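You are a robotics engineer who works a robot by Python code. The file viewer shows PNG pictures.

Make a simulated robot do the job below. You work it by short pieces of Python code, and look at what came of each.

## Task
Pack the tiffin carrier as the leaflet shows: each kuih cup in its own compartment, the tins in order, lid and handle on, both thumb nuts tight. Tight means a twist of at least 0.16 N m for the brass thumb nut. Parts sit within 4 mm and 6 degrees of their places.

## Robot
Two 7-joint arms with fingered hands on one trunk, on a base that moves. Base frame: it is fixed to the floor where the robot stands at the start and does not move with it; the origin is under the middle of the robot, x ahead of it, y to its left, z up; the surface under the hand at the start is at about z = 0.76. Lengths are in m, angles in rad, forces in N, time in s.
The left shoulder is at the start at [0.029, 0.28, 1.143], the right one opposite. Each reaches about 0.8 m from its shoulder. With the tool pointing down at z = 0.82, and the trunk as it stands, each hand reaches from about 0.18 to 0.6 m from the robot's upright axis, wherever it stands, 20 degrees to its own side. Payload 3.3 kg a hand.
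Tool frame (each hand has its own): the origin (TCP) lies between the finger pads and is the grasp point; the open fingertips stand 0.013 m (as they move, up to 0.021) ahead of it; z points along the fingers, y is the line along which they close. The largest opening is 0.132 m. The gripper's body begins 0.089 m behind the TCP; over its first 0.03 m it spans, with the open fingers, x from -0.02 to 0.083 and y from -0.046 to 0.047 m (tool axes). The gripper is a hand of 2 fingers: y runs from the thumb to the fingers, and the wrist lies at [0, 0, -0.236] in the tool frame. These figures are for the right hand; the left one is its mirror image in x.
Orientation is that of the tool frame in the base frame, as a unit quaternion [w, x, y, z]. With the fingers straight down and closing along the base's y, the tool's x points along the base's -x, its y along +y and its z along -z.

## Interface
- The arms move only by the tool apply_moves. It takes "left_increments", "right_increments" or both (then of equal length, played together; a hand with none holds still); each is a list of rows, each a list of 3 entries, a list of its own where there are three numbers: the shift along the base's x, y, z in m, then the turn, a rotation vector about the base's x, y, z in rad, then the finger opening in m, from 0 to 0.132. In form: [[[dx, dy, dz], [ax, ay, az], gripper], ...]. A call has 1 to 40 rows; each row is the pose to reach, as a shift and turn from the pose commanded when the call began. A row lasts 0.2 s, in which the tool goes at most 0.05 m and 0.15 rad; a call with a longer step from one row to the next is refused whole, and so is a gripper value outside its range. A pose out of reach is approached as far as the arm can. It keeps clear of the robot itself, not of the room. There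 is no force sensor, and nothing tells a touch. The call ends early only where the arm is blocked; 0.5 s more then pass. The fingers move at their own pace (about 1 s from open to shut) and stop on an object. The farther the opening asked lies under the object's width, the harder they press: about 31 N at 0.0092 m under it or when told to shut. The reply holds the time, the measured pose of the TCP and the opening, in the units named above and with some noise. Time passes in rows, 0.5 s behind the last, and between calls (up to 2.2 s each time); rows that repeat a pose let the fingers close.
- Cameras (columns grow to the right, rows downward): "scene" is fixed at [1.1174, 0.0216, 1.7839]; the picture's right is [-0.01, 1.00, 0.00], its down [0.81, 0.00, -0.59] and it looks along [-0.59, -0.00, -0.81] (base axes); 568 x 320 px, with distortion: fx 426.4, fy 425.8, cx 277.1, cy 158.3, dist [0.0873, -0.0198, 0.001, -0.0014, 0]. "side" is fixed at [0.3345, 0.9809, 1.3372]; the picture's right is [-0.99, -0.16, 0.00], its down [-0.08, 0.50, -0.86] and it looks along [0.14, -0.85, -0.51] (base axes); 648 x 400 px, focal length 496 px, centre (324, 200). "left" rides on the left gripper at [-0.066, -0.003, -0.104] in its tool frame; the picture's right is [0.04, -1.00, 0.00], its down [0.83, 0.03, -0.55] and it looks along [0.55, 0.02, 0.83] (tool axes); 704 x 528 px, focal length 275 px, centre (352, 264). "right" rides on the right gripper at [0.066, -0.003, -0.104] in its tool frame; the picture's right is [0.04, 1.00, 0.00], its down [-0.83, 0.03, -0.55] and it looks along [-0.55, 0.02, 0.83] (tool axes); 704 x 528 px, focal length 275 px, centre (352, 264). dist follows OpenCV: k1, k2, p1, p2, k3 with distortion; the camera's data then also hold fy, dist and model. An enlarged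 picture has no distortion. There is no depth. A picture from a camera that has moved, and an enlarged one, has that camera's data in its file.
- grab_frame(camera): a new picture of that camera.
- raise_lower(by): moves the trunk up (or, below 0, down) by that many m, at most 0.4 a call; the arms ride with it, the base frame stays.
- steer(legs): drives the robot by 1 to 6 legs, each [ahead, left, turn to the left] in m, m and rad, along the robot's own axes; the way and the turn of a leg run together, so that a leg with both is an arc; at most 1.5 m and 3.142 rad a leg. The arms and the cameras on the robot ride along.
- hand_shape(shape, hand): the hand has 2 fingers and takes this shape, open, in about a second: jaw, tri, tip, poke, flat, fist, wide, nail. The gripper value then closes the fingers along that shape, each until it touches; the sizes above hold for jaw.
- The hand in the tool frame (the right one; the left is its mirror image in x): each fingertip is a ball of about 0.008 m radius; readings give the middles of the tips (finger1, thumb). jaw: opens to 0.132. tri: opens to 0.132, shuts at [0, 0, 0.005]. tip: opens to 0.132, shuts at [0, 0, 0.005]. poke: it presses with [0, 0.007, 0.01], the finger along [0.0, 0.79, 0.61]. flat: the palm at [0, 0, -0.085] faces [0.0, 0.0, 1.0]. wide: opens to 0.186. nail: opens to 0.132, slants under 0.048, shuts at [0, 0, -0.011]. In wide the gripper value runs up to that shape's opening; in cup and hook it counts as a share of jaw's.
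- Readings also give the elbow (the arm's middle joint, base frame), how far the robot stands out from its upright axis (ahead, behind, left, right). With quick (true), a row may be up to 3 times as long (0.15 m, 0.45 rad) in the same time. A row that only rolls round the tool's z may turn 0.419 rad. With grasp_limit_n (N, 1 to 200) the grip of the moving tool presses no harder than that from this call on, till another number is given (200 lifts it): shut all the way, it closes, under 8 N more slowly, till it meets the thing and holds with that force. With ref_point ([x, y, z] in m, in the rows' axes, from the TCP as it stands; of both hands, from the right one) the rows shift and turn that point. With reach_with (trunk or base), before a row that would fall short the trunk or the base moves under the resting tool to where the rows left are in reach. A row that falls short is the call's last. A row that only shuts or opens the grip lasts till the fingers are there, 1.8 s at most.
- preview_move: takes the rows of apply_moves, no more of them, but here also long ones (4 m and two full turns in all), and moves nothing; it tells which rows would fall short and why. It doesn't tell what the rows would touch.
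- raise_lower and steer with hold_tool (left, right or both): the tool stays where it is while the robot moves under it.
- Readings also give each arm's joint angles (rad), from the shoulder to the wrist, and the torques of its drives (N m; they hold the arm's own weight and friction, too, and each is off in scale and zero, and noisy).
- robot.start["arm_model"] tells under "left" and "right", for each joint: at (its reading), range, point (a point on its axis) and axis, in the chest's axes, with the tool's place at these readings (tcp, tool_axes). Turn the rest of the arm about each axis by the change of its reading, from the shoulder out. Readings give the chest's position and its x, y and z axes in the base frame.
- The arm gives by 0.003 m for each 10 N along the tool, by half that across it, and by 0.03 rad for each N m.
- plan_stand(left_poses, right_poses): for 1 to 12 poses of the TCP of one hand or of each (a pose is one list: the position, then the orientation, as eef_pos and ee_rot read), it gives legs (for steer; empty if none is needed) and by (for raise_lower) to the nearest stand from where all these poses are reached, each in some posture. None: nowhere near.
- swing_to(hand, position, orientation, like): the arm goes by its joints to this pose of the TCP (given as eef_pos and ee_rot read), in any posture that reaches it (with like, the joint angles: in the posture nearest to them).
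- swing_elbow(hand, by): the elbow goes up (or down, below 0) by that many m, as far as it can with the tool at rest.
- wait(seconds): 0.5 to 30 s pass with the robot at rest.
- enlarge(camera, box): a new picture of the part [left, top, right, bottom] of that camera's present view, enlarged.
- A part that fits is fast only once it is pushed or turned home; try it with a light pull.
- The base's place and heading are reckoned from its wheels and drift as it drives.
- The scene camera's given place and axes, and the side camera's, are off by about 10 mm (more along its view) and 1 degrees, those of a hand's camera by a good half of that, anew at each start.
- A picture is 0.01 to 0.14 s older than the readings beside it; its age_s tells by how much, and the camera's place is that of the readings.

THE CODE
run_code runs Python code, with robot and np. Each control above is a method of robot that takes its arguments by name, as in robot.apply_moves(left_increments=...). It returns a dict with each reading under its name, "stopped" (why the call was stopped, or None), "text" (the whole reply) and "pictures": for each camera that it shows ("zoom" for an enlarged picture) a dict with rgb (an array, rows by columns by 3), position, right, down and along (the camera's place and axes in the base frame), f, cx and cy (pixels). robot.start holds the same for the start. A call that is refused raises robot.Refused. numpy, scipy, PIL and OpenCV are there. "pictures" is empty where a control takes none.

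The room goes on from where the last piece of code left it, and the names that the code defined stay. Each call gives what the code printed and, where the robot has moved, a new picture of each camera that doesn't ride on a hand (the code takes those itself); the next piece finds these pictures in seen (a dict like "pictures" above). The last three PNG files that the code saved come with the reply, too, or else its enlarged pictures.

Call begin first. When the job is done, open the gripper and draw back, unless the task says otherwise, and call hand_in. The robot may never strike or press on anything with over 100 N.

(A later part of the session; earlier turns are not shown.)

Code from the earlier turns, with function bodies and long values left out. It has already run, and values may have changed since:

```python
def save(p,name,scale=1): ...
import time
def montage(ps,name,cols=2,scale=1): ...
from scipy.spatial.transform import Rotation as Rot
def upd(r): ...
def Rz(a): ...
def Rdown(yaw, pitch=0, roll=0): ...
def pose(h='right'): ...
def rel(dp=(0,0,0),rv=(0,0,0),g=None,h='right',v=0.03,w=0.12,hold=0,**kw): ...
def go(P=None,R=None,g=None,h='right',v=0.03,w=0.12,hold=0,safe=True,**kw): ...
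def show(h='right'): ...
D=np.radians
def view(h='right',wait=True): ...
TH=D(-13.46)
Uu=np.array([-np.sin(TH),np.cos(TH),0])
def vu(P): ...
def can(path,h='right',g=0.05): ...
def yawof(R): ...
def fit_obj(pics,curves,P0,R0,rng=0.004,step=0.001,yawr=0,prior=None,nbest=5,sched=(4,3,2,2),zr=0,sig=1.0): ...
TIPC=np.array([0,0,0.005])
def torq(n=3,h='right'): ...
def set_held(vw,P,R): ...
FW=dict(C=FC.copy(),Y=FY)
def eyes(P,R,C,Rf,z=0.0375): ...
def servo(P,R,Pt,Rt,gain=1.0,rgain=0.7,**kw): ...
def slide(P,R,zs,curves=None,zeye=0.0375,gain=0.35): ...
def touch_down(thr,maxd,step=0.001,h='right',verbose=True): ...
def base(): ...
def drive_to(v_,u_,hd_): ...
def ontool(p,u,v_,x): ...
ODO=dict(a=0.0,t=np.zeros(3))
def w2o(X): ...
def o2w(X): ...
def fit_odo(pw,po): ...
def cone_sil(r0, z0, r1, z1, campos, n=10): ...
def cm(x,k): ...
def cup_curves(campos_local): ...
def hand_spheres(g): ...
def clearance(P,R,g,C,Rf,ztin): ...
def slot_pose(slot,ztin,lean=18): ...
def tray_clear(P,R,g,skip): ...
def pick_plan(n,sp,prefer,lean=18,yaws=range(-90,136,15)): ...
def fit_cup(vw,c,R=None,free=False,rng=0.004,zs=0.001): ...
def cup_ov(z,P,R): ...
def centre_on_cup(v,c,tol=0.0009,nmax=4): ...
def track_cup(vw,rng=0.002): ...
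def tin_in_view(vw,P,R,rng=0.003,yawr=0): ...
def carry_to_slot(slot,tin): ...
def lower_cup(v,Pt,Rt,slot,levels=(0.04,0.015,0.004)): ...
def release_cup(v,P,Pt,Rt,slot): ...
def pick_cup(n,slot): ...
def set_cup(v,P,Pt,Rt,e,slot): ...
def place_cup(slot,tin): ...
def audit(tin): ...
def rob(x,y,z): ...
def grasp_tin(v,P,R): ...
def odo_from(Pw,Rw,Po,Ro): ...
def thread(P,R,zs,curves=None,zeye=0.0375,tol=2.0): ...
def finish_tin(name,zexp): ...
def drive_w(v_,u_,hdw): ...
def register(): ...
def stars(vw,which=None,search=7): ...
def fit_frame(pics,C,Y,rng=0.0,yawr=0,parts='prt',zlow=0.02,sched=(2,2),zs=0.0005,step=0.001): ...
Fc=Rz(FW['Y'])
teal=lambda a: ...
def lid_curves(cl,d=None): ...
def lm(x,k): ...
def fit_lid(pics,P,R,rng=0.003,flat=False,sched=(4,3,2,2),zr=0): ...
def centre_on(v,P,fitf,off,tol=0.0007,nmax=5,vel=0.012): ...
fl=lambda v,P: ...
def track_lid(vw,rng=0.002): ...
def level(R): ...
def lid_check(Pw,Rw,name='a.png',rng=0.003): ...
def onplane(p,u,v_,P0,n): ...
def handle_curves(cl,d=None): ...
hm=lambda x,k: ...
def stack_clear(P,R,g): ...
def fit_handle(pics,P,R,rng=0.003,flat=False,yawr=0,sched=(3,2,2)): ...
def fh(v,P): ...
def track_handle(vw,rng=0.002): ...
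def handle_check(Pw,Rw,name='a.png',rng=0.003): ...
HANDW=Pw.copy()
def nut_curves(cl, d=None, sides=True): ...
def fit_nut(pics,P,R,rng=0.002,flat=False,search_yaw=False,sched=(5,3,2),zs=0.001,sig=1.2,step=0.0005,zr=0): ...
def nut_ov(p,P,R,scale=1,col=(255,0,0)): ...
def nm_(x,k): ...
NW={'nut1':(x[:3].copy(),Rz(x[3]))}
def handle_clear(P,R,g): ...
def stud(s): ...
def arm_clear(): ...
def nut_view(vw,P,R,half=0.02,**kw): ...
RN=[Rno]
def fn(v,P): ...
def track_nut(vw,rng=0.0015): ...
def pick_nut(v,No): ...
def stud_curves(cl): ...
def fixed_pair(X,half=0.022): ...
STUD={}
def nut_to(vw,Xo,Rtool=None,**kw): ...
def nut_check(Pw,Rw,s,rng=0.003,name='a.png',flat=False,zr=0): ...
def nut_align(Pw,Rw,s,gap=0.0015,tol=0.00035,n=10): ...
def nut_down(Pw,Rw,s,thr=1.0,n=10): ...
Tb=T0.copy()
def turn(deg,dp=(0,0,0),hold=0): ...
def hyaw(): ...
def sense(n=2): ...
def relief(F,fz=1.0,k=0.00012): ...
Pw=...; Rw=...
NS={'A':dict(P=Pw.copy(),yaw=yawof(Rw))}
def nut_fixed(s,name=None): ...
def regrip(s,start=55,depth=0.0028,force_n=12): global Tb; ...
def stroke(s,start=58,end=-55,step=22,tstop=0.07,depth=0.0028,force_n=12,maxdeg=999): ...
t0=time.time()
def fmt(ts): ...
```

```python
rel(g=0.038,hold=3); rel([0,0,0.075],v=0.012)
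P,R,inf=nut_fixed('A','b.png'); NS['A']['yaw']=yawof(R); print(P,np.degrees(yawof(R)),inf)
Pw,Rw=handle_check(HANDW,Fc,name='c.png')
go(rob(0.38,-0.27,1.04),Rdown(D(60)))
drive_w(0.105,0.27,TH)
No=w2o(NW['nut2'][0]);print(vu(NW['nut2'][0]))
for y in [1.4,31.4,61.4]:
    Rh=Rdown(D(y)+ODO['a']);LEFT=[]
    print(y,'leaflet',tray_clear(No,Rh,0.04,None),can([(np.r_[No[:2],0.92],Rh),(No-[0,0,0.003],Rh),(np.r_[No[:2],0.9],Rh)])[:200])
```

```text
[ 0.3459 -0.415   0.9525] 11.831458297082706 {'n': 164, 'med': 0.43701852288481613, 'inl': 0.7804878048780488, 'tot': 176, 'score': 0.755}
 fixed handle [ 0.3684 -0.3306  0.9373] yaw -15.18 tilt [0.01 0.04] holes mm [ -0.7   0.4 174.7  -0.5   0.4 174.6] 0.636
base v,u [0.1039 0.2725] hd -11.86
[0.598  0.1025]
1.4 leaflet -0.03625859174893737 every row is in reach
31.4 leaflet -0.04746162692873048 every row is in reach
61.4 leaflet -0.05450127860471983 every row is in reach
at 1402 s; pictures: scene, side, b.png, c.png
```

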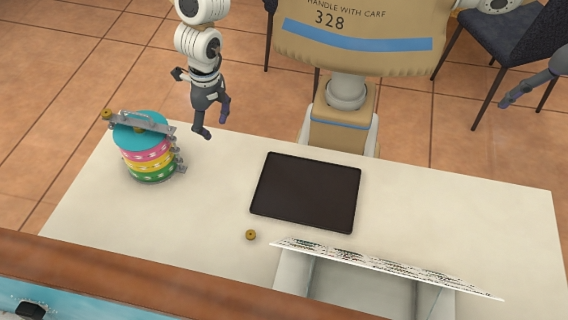

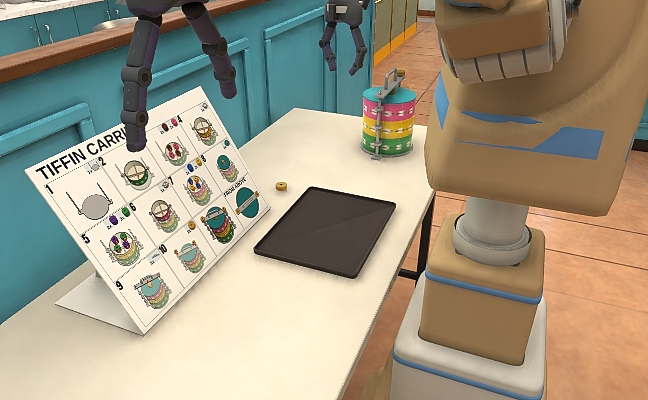

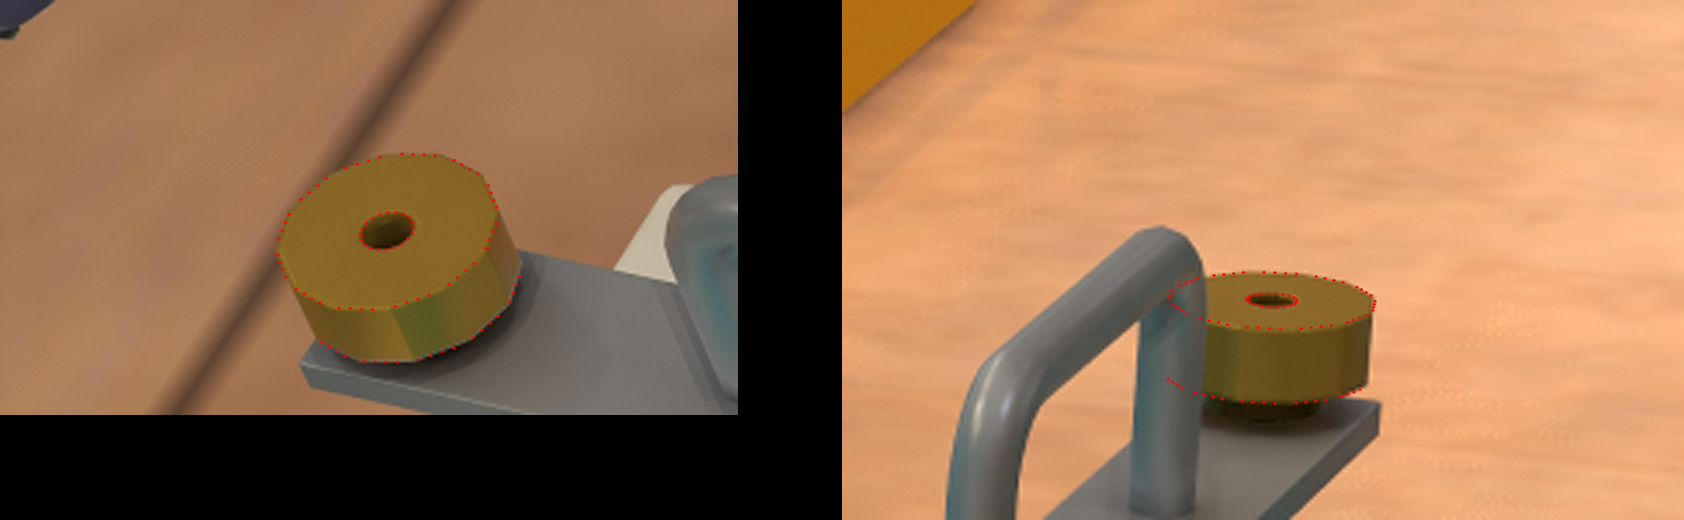

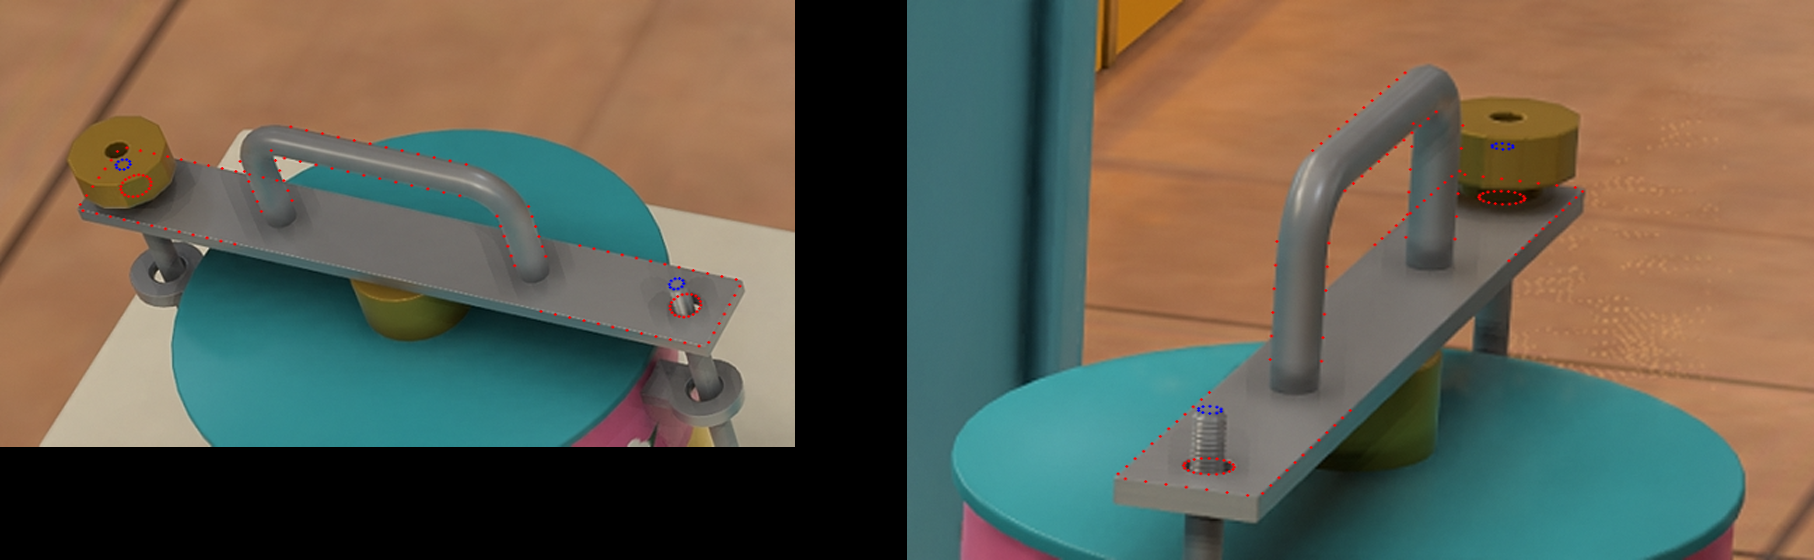

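```python
Rh=Rdown(D(61.4)+ODO['a'])
S=hand_spheres(0.04);Xs=np.array([o2w(x) for x in S[:,:3]@Rh.T+No]);print('gap to leaflet edge',0.186-(Xs@Uu+S[:,3]).max())
go(np.r_[No[:2]-0.01*Uu[:2],0.96],Rh,g=0.04); go(np.r_[No[:2],0.86],Rh,v=0.02)
v=view();No,Rno,inf,z=nut_view(v,No,Rz(ODO['a'])@NW['nut2'][1],rng=0.006,flat=True);print(No,(No-w2o(NW['nut2'][0]))*1000,np.degrees(yawof(Rno)),inf)
assert inf['score']>0.7
RN[0]=Rno; v,P,R=pick_nut(v,No)
```

```text
gap to leaflet edge 0.023536114393564206
[ 0.613  -0.0225  0.7738] [ 0.2617  1.5713 -0.4125] 18.490158372950408 {'n': 91, 'med': 0.17548209635623646, 'inl': 0.978021978021978, 'tot': 88, 'score': 0.899}
arm 0.3157155956412501
yaw fix 0.761538434207236
 e [0.7 0.1 0.5] 0.876
 e [0.7 0.2 0.5] 0.883
 e [-0.2  0.4  0.5] 0.89
  down 0.0007 z 0.7761 F [-0.03  0.    0.1 ]
  down 0.0014 z 0.7740 F [-0.04  0.02  0.14]
  down 0.0021 z 0.7734 F [-0.11  0.48  2.27]
touch [-0.309   0.5593 -3.732 ]
ready [ 1.0613  0.7286 -3.9602] [-0.2747  0.1992  1.051 ]
0.024 [[-0.0005, 0.0195, 0.0044], [0.0006, -0.0165, 0.0044]]
 nut [ 0.6116 -0.0211  0.7737] yaw 20.8 tilt [-0.5 -0.4] in hand mm [1.4 1.2 0.4] turned [ 0.1 -0.6  2.1] 0.747
 nut [ 0.6109 -0.0219  0.7867] yaw 20.9 tilt [-0.6 -0.4] in hand mm [1.4 1.2 0.5] turned [ 0.  -0.   0.1] 0.74
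at 1426 s; pictures: scene, side, a.png
```

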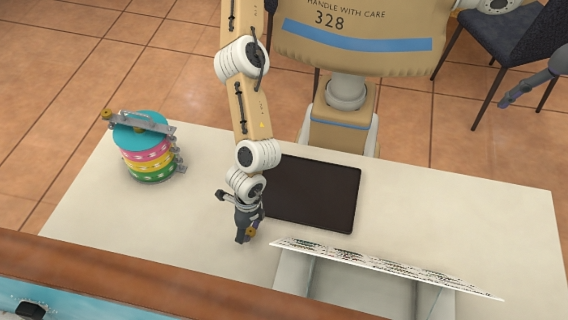

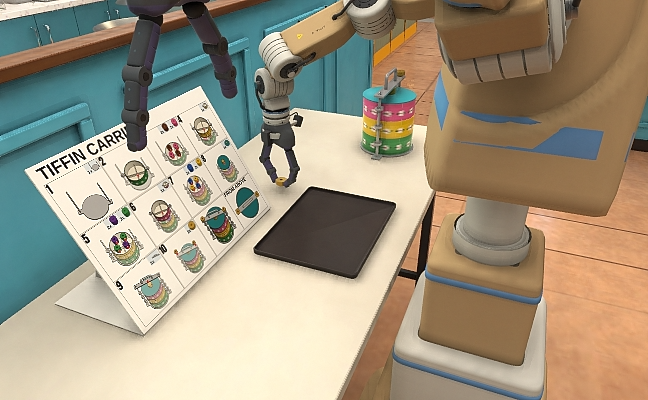

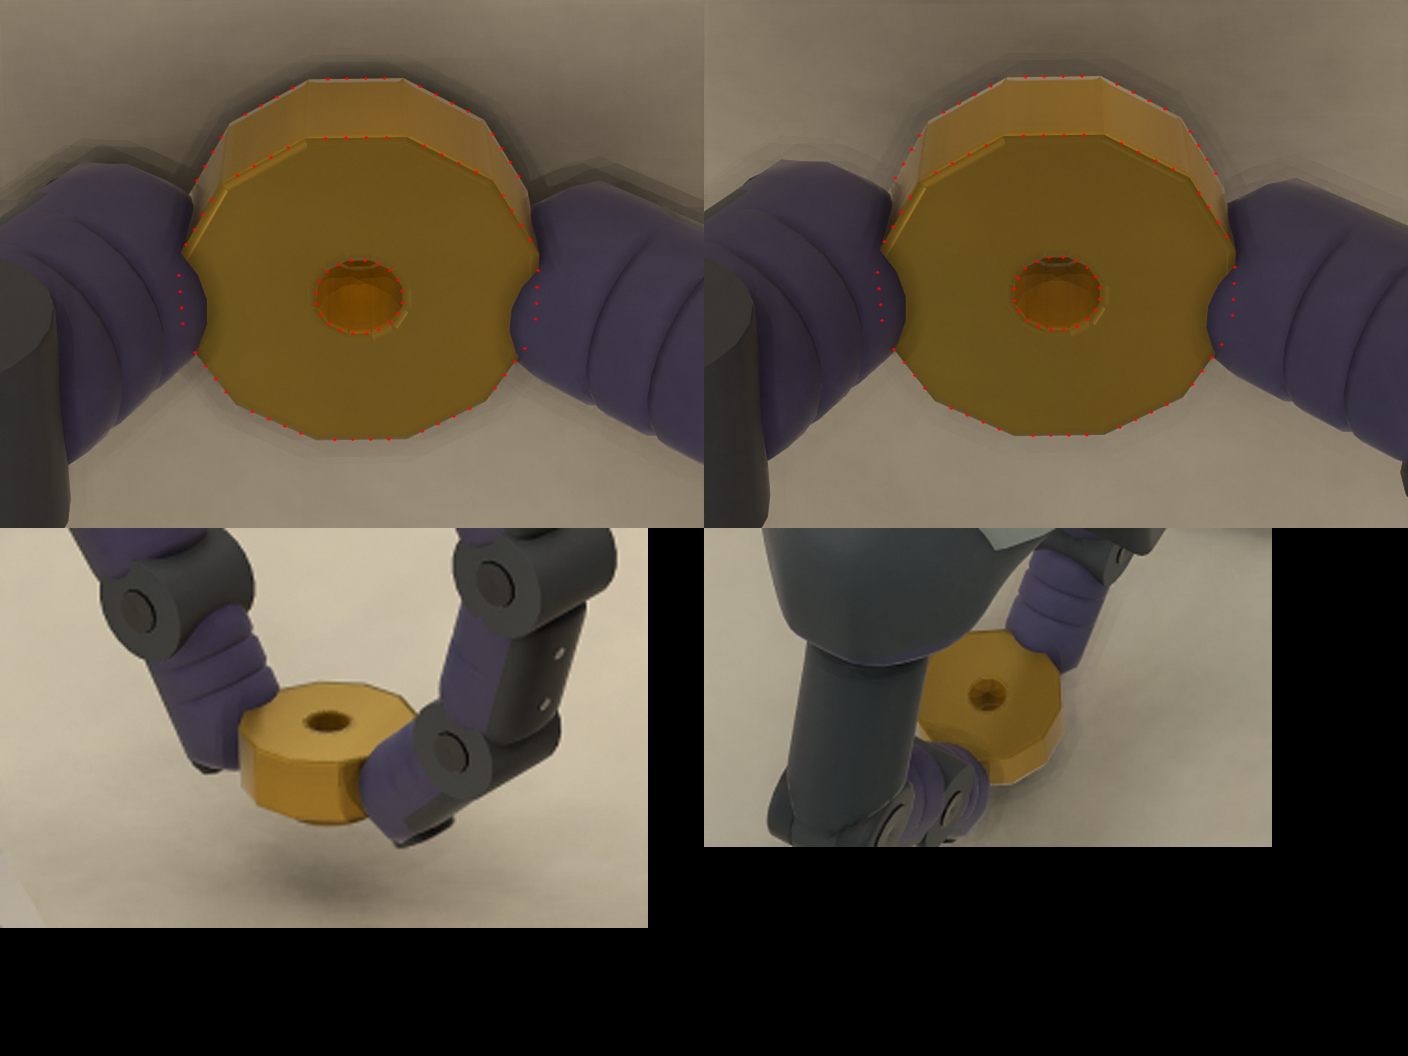

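```python
go(np.r_[pose()[0][:2]-0.005*Uu[:2],0.88],v=0.015); go(rob(0.42,-0.22,1.02),v=0.02)
drive_w(0.045,0.10,TH)
v=view();P,R,z=track_nut(v)
print([(a,round(1000*handle_clear(w2o(np.r_[STUD['B'][:2],0.954]),Rdown(FW['Y']+ODO['a']+D(90+a)),0.038),1)) for a in (-55,-45,0,45,55)])
Rstart=Rdown(FW['Y']+ODO['a']+D(140))
nut_to(v,w2o(STUD['B'])+[0,0,0.065],Rstart,v=0.015); v=view()
nut_to(v,w2o(STUD['B'])+[0,0,0.026],None,v=0.008); v=view();P,R,z=track_nut(v)
Pw,Rw=nut_check(o2w(P),Rz(-ODO['a'])@level(R),'B',rng=0.007); show()
```

```text
base v,u [0.0496 0.0986] hd -11.40
 nut [ 0.4379 -0.2119  1.0221] yaw 21.8 tilt [-1.  -0.8] in hand mm [1.4 1.1 0.6] turned [ 0.3 -0.5  0.6] 0.78
[(-55, 9.8), (-45, 16.4), (0, 40.3), (45, 15.5), (55, 8.9)]
 nut [ 0.4033 -0.2375  0.9745] yaw 85.0 tilt [ 1.3 -0.7] in hand mm [1.4 0.6 0.7] turned [0.7 1.  0.1] 0.775
 fixed nut top [ 0.3919 -0.2468  0.9737] yaw 82.9 tilt [ 1.3 -0.9] bottom-stud mm [ 0.09  1.02 12.08] 0.508
right t 1438.3 p [ 0.4039 -0.2366  0.9745] yaw 126.36 z [ 0. -0. -1.] g 0.023 q [2.047, 0.511, -2.194, 1.861, -1.093, 0.278, -1.115]
at 1438 s; pictures: scene, side, a.png
```

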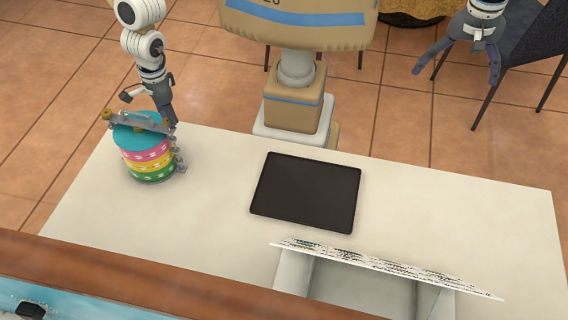

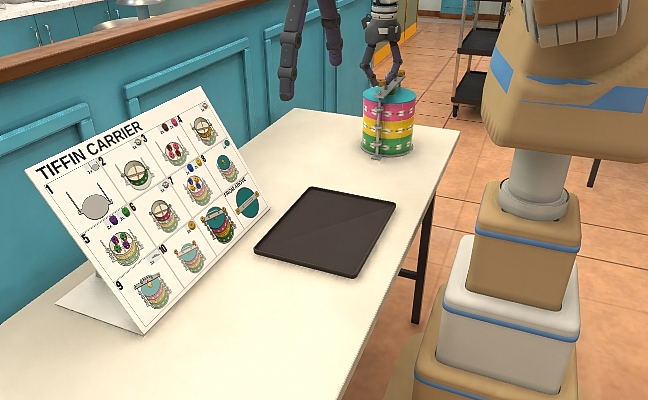

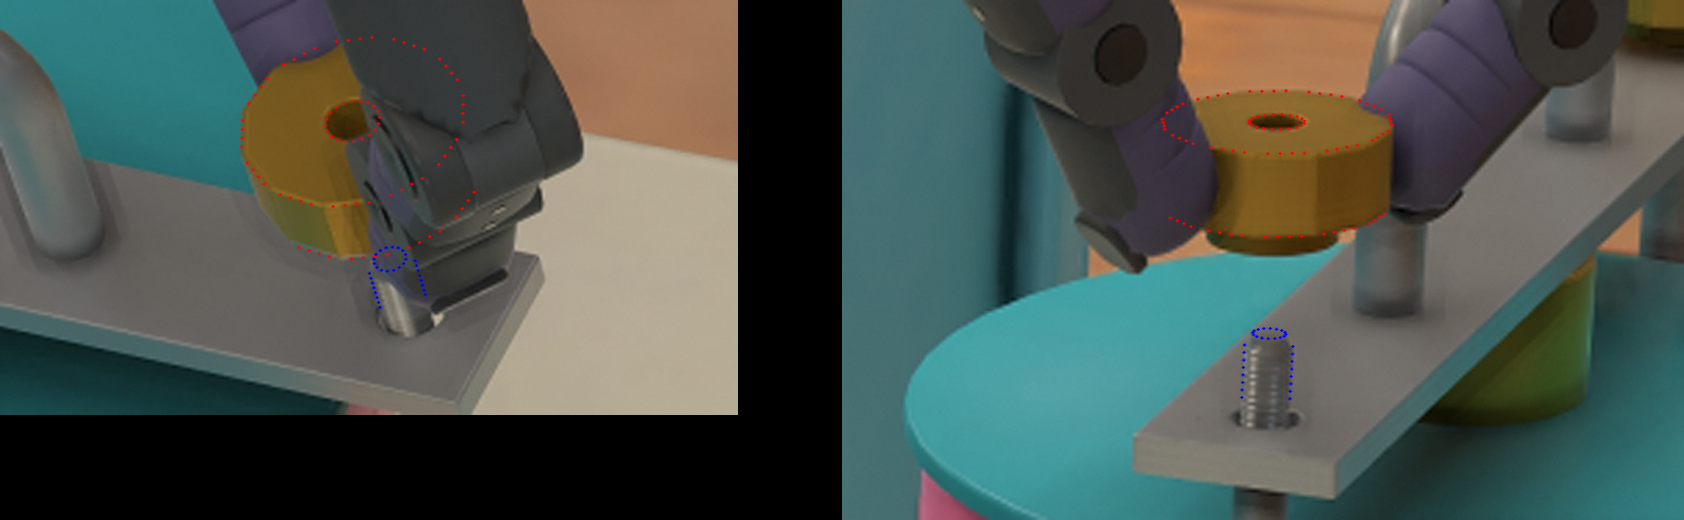

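```python
rv=Rot.from_matrix(level(Rw)@Rw.T).as_rotvec(); rel([0,0,-0.005],rv*0.9,v=0.003); upd(robot.wait(seconds=0.5))
Pw,Rw=nut_check(Pw-[0,0,0.005],level(Rw),'B')
Pw,Rw=nut_align(Pw,Rw,'B')
Pw,Rw,T0=nut_down(Pw,Rw,'B',thr=1.2,n=14)
```

```text
fixed nut top [ 0.3921 -0.2467  0.9686] yaw 82.9 tilt [ 0.3 -0.2] bottom-stud mm [0.53 0.99 6.94] 0.53
 fixed nut top [ 0.3915 -0.2473  0.9657] yaw 84.5 tilt [-1.  -0.1] bottom-stud mm [0.27 0.34 4.08] 0.53
 fixed nut top [ 0.391  -0.247   0.9635] yaw 83.9 tilt [-0.1 -0.2] bottom-stud mm [-0.44  0.69  1.84] 0.546
 fixed nut top [ 0.392  -0.2479  0.9642] yaw 83.7 tilt [-0.1 -0.5] bottom-stud mm [ 0.6  -0.16  2.56] 0.534
 fixed nut top [ 0.3914 -0.2477  0.9629] yaw 83.4 tilt [ 0.1 -0.6] bottom-stud mm [-0.12  0.1   1.27] 0.531
F [ 0.04  0.06 -0.23] fixed nut top [ 0.3917 -0.2475  0.9616] yaw 83.6 tilt [-0.4 -0.5] bottom-stud mm [ 0.29  0.27 -0.07] 0.522
F [-0.06  0.07  0.11] fixed nut top [ 0.3917 -0.2475  0.9616] yaw 83.9 tilt [-0.  -0.4] bottom-stud mm [ 0.2   0.26 -0.06] 0.521
F [ 0.11  0.01 -0.23] fixed nut top [ 0.391  -0.2473  0.9613] yaw 84.4 tilt [-0.2 -0.5] bottom-stud mm [-0.43  0.5  -0.39] 0.535
F [ 0.05  0.03 -0.25] fixed nut top [ 0.3916 -0.2477  0.9607] yaw 83.3 tilt [-0.1 -0.4] bottom-stud mm [ 0.21  0.03 -0.99] 0.529
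F [-0.    0.05  0.16] fixed nut top [ 0.3917 -0.2477  0.9607] yaw 83.4 tilt [-0.3 -0.4] bottom-stud mm [ 0.25 -0.   -1.  ] 0.527
F [0.06 0.   0.19] fixed nut top [ 0.391  -0.2475  0.9594] yaw 84.1 tilt [-0.2 -0.6] bottom-stud mm [-0.48  0.26 -2.29] 0.541
F [ 0.15  0.51 -0.06] fixed nut top [ 0.3912 -0.2481  0.958 ] yaw 84.2 tilt [ 0.3 -0.5] bottom-stud mm [-0.31 -0.4  -3.64] 0.516
F [0.11 0.48 0.31] fixed nut top [ 0.3913 -0.2481  0.958 ] yaw 83.9 tilt [ 0.1 -0.5] bottom-stud mm [-0.23 -0.38 -3.64] 0.519
F [0.24 0.48 0.07] fixed nut top [ 0.3913 -0.2481  0.958 ] yaw 84.1 tilt [ 0.1 -0.6] bottom-stud mm [-0.23 -0.35 -3.63] 0.522
F [ 1.92  0.93 -0.15] fixed nut top [ 0.3914 -0.2476  0.9565] yaw 83.2 tilt [0.6 0.2] bottom-stud mm [-0.16 -0.06 -5.12] 0.506
F [ 0.14 -0.29  0.92] fixed nut top [ 0.3913 -0.2477  0.9564] yaw 83.5 tilt [ 0.2 -0.2] bottom-stud mm [-0.19 -0.05 -5.26] 0.532
F [-0.54 -0.76  0.83] fixed nut top [ 0.3913 -0.2477  0.9564] yaw 83.3 tilt [ 0.2 -0.1] bottom-stud mm [-0.19 -0.06 -5.26] 0.529
F [-0.96 -1.03  3.58] fixed nut top [ 0.3914 -0.2477  0.9564] yaw 83.7 tilt [ 0.2 -0.1] bottom-stud mm [-0.17 -0.06 -5.27] 0.539
at 1464 s; pictures: scene, side, a.png
```

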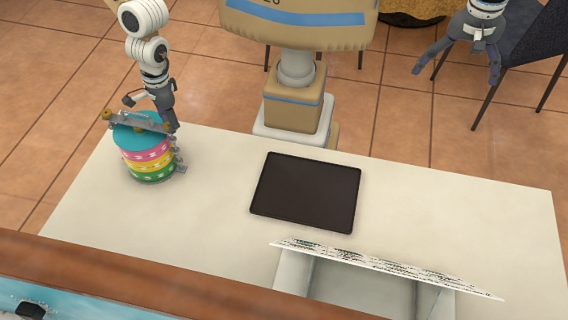

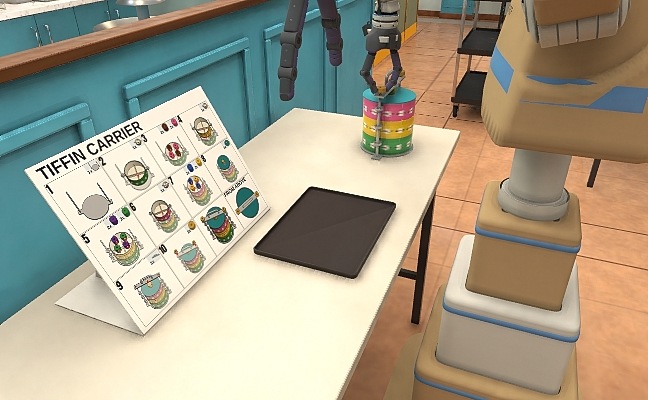

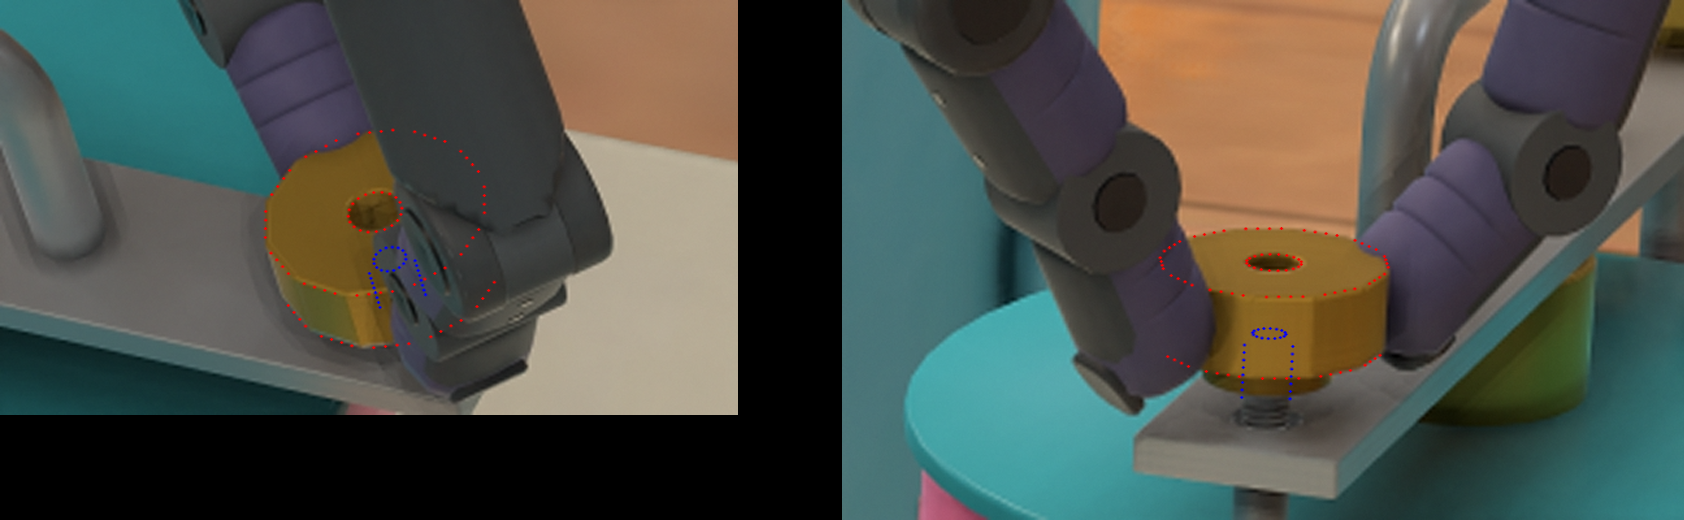

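```python
import inspect
show()
print(NS, Pw, yawof(Rw), hyaw())
```

```text
right t 1463.6 p [ 0.4028 -0.2356  0.9556] yaw 126.26 z [ 0.0178 -0.0135 -0.9998] g 0.0238 q [2.004, 0.508, -2.203, 1.873, -1.072, 0.204, -1.1]
{'A': {'P': array([ 0.3459, -0.415 ,  0.9525]), 'yaw': 0.20649790259649464}} [ 0.3914 -0.2477  0.9564] 1.4612954435482985 49.98273814179686
at 1464 s; pictures: none, as the robot has not moved
```

```python
Tb=T0.copy(); F,t7=sense(); print('F',F.round(1),'t7',round(t7,3)); rel(relief(F))
for i in range(6):
    F,t7=sense()
    turn(-15,relief(F)+[0,0,-0.00005]); F,t7=sense()
    print('hyaw %.1f'%hyaw(),'F',F.round(1),'t7 %.3f'%t7)
    Pw,Rw=nut_check(Pw,Rz(D(-15))@level(Rw),'B',rng=0.001)
    if t7>0.13 or np.linalg.norm(F[:2])>5: print('stop');break
```

```text
F [-0.9 -1.   3.3] t7 0.04
hyaw 35.0 F [-2.  -0.3  0.2] t7 0.045
 fixed nut top [ 0.3914 -0.2477  0.9564] yaw 69.2 tilt [ 0.1 -0.1] bottom-stud mm [-0.07 -0.01 -5.3 ] 0.47
hyaw 20.0 F [ 1.8 -0.3  1.3] t7 0.055
 fixed nut top [ 0.3914 -0.2476  0.9564] yaw 56.3 tilt [ 0.2 -0.2] bottom-stud mm [-0.15  0.07 -5.31] 0.498
hyaw 5.3 F [ 0.1 -1.1  0.7] t7 0.040
 fixed nut top [ 0.3913 -0.2477  0.9563] yaw 40.5 tilt [ 0.3 -0.1] bottom-stud mm [-0.25 -0.01 -5.38] 0.643
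hyaw -9.7 F [ 1.9 -0.4  0.6] t7 0.045
 fixed nut top [ 0.3912 -0.2477  0.9563] yaw 25.9 tilt [ 0.1 -0.1] bottom-stud mm [-0.28 -0.05 -5.42] 0.641
hyaw -24.8 F [ 0.5 -1.   3.3] t7 0.065
 fixed nut top [ 0.3912 -0.2477  0.9562] yaw 10.6 tilt [ 0.3 -0.2] bottom-stud mm [-0.34 -0.02 -5.47] 0.683
hyaw -40.0 F [ 1.7 -2.4  3.6] t7 0.060
 fixed nut top [ 0.3912 -0.2477  0.9562] yaw -4.8 tilt [ 0.8 -0.1] bottom-stud mm [-0.44  0.   -5.49] 0.61
at 1482 s; pictures: scene, side, a.png
```

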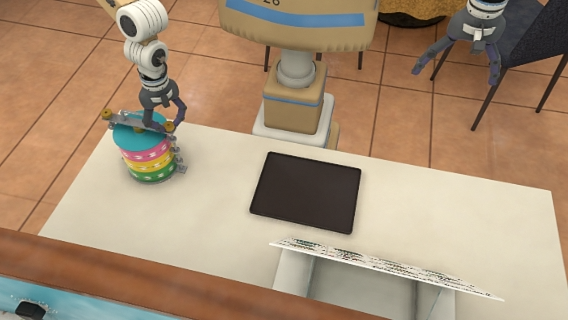

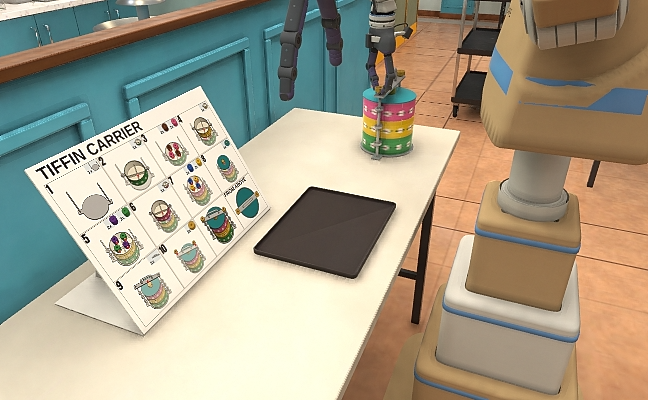

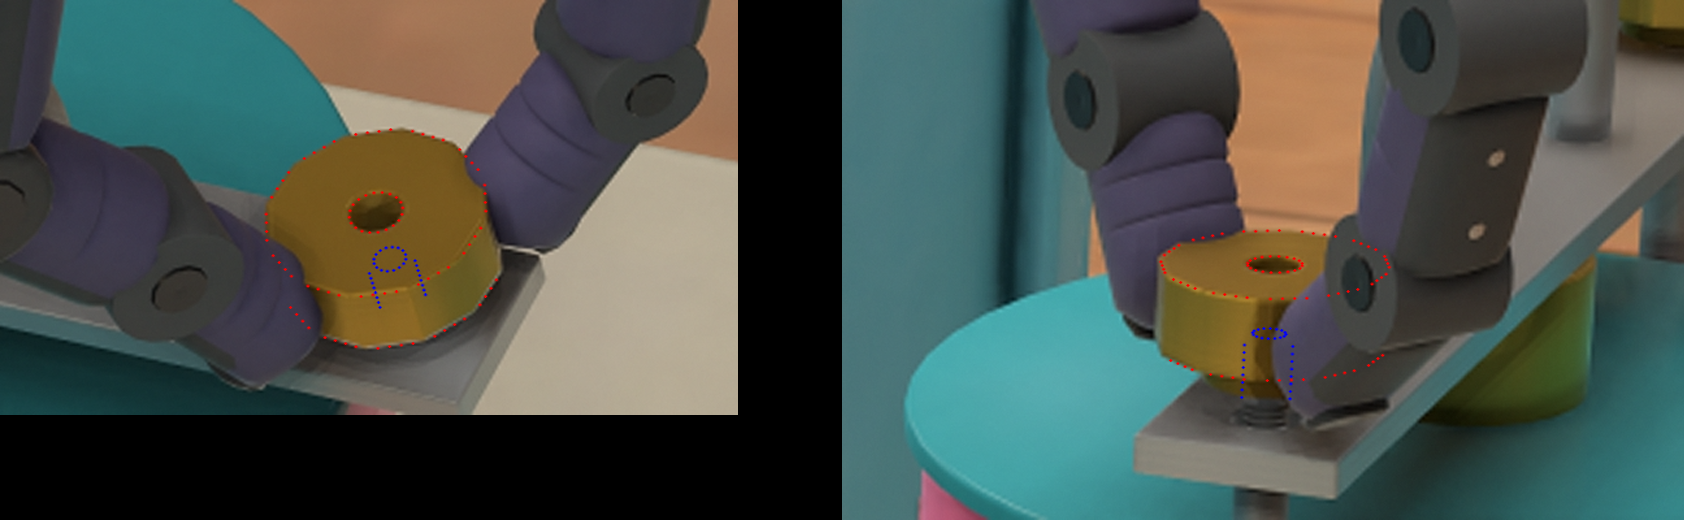

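```python
NS['B']=dict(P=Pw.copy(),yaw=yawof(Rw))
for i in range(4):
    if stroke('B'): print('STOP');break
```

```text
stroke from 55 by 110 w 0.0231 t7 [0.05, 0.035, 0.065, 0.05, 0.045, 0.06] maxF 2.8 top 0.95597 xy [-0.2  0. ] dyaw 3.4 0.591
stroke from 35 by 90 w 0.0213 t7 [0.03, 0.06, 0.05, 0.04, 0.04] maxF 2.7 top 0.95568 xy [-0.2 -0. ] dyaw 361.3 0.568
stroke from 39 by 94 w 0.0220 t7 [0.035, 0.035, 0.055, 0.065, 0.035] maxF 2.8 top 0.95543 xy [-0.3 -0. ] dyaw 2.5 0.557
stroke from 37 by 92 w 0.0224 t7 [0.045, 0.04, 0.055, 0.045, 0.05] maxF 1.7 top 0.95517 xy [-0.3 -0. ] dyaw 2.1 0.552
at 1569 s; pictures: scene, side, a.png
```

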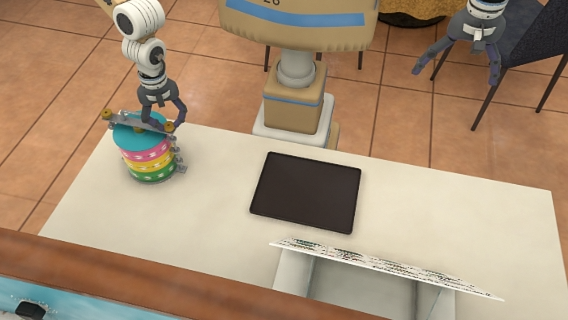

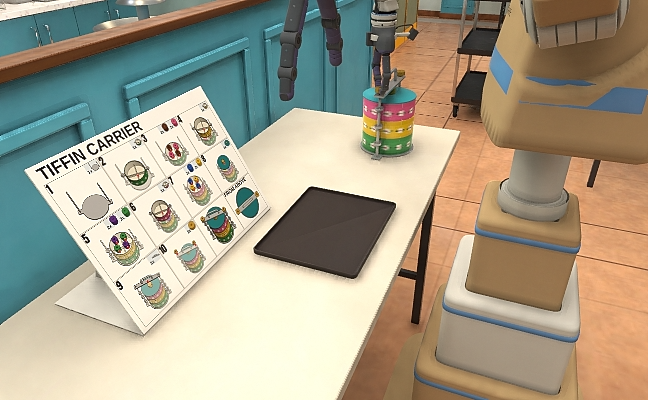

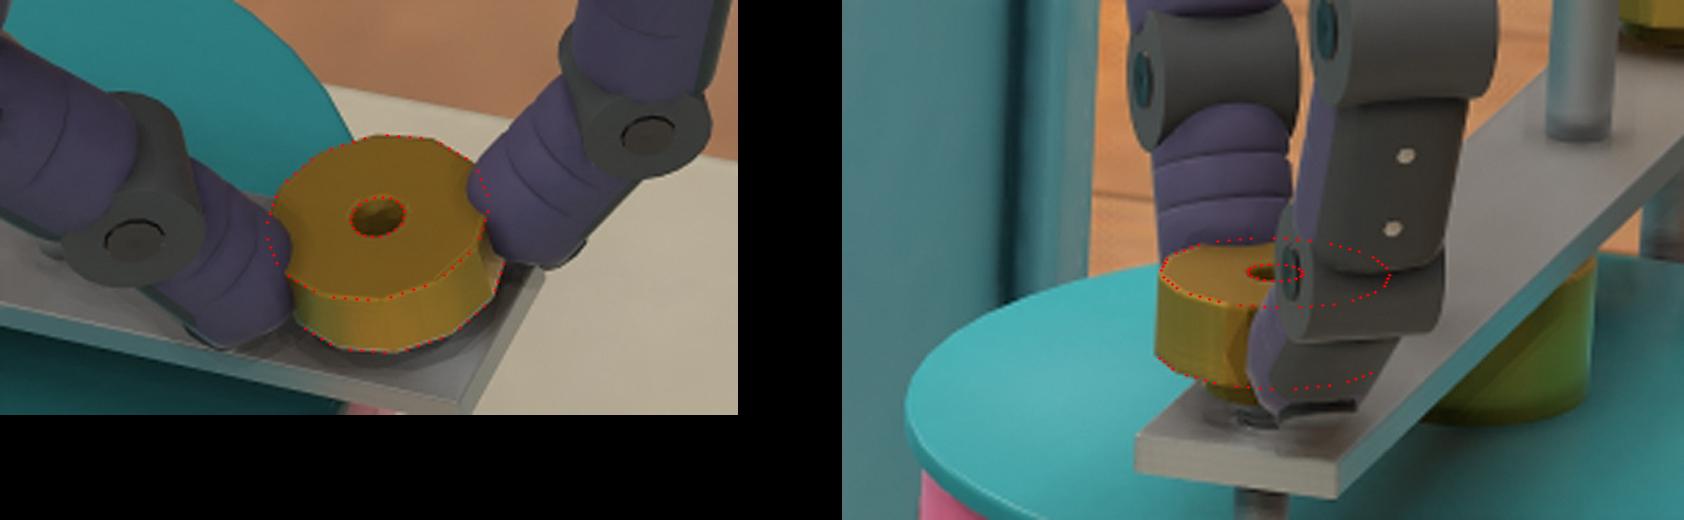

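```python
for i in range(6):
    if NS['B']['P'][2]>0.9546: r_=stroke('B')
    else: r_=stroke('B',start=50,end=-47,depth=0.0026)
    if r_: print('STOP');break
```

```text
stroke from 38 by 93 w 0.0222 t7 [0.045, 0.04, 0.05, 0.06, 0.04] maxF 3.9 top 0.95507 xy [-0.1  0. ] dyaw 2.6 0.567
stroke from 37 by 92 w 0.0210 t7 [0.045, 0.05, 0.055, 0.06, 0.035] maxF 2.3 top 0.95471 xy [-0.3 -0. ] dyaw 361.8 0.556
stroke from 38 by 93 w 0.0232 t7 [0.05, 0.055, 0.045, 0.035, 0.03] maxF 2.8 top 0.95460 xy [-0.1  0. ] dyaw 2.7 0.553
stroke from 37 by 84 w 0.0219 t7 [0.035, 0.035, 0.04, 0.055] maxF 2.9 top 0.95421 xy [-0.3 -0.1] dyaw 2.5 0.603
stroke from 46 by 93 w 0.0252 t7 [0.045, 0.05, 0.04, 0.04, 0.03] maxF 2.3 top 0.95394 xy [-0.3 -0.1] dyaw 2.9 0.629
stroke from 45 by 92 w 0.0217 t7 [0.04, 0.045, 0.03, 0.045, 0.055] maxF 2.6 top 0.95368 xy [-0.3 -0.1] dyaw 362.7 0.608
at 1697 s; pictures: scene, side, a.png
```

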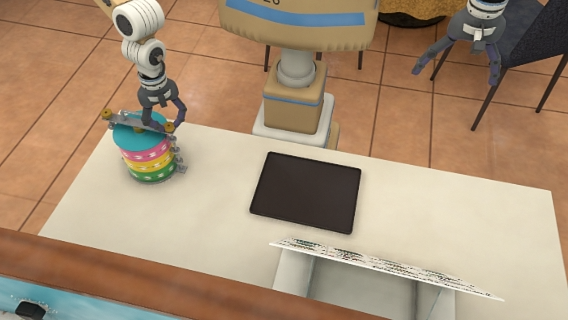

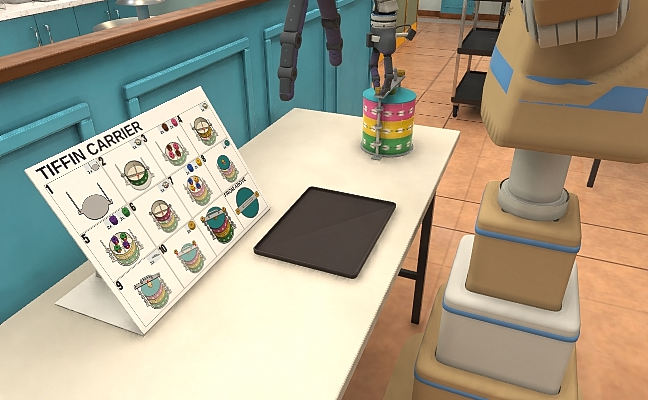

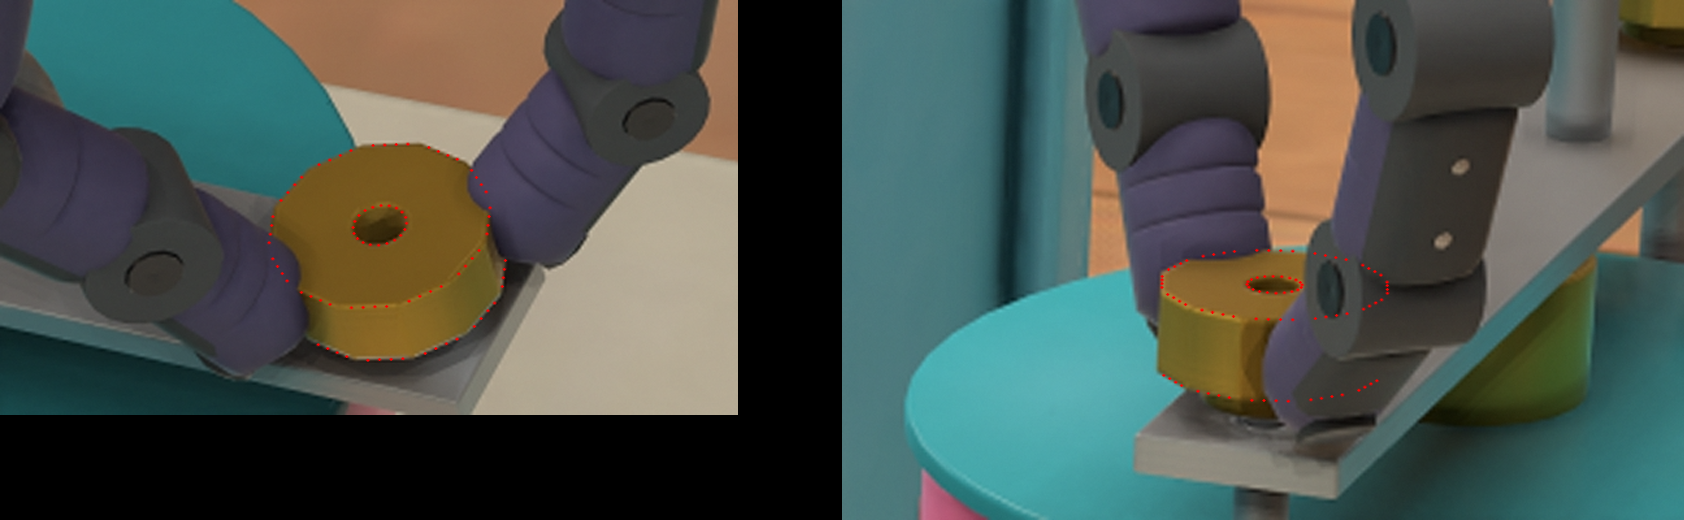

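```python
for i in range(6):
    r_=stroke('B',start=50,end=-47,depth=0.0026,step=22 if NS['B']['P'][2]>0.9531 else 15)
    if r_: print('STOP');break
```

```text
stroke from 46 by 93 w 0.0222 t7 [0.06, 0.03, 0.04, 0.03, 0.03] maxF 2.2 top 0.95345 xy [-0.3 -0.1] dyaw 3.1 0.635
stroke from 45 by 92 w 0.0217 t7 [0.06, 0.045, 0.065, 0.045, 0.045] maxF 2.8 top 0.95316 xy [-0.3 -0.1] dyaw 2.4 0.614
stroke from 46 by 93 w 0.0212 t7 [0.045, 0.055, 0.04, 0.045, 0.03] maxF 2.7 top 0.95296 xy [-0.3 -0.1] dyaw 2.7 0.622
stroke from 45 by 92 w 0.0227 t7 [0.05, 0.05, 0.045, 0.04, 0.045, 0.07, 0.045] maxF 2.6 top 0.95269 xy [-0.3 -0.1] dyaw 363.3 0.599
stroke from 45 by 79 w 0.0235 t7 [0.03, 0.055, 0.04, 0.045, 0.105, 0.17] maxF 1.9 top 0.95248 xy [-0.3 -0.1] dyaw 8.8 0.605
STOP
at 1803 s; pictures: scene, side, a.png
```

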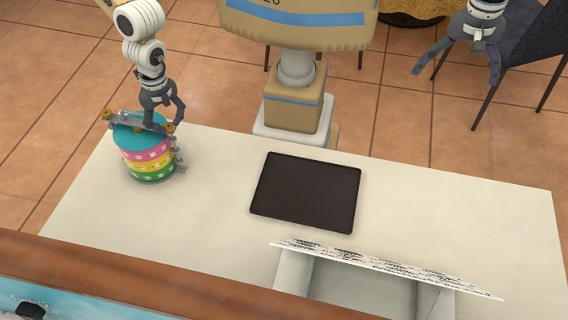

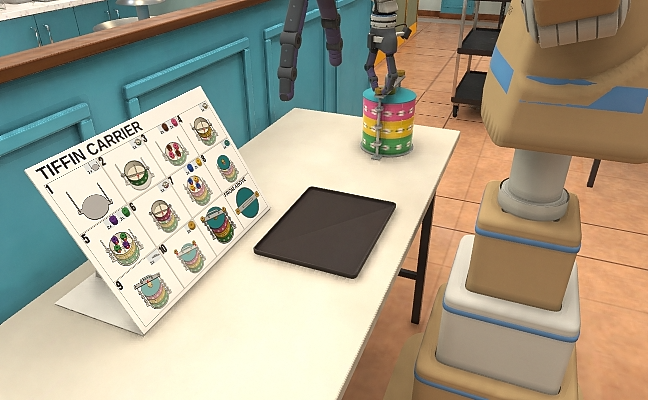

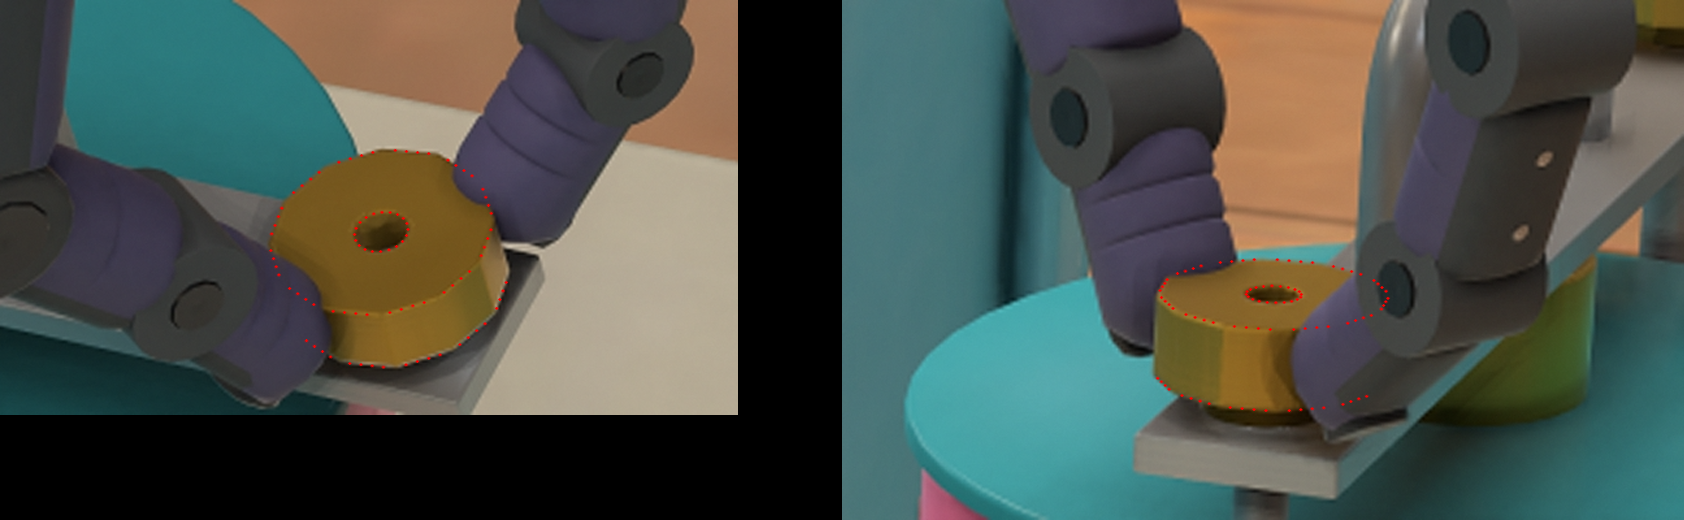

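```python
NS['B']['yaw']+=D(8)
tgt,w,F,el=regrip('B',start=42,depth=0.0028,force_n=26)
print(tgt,w,F.round(1),(el*1000).round(1),'nut yaw',np.degrees(NS['B']['yaw'])%30, 'T0 t7',Tb[6])
P,R,inf=nut_fixed('B','a.png');y0=np.degrees(yawof(R));print(P,y0,inf['score'])
Rn=R
for i in range(10):
    turn(-4,relief(F,1.0));F,t7=sense(3)
    NS['B']['yaw']=yawof(Rn)-D(2)
    P,Rn,inf=nut_fixed('B','a.png')
    print('hyaw %.1f t7 %.3f'%(hyaw(),t7),'F',F.round(1),'nut turned %.1f'%((np.degrees(yawof(Rn))-y0+180)%360-180),'top %.5f'%P[2],'xy',((P-STUD['B'])[:2]*1000).round(1),inf['score'])
    if t7>0.27 or np.linalg.norm(F[:2])>4.5: break
NS['B']['yaw']=yawof(Rn)
```

```text
36.79371552604013 0.0239 [-0.7  3.3 -0.4] [ 0.1 -0.4 -0.1] nut yaw 8.940796456120239 T0 t7 0.02
[ 0.3913 -0.2478  0.9525] 97.7615269104153 0.46
hyaw 33.3 t7 0.113 F [-0.1  4.6 -0.3] nut turned 0.5 top 0.95249 xy [ 0.2 -0.2] 0.461
at 1819 s; pictures: scene, side, a.png
```

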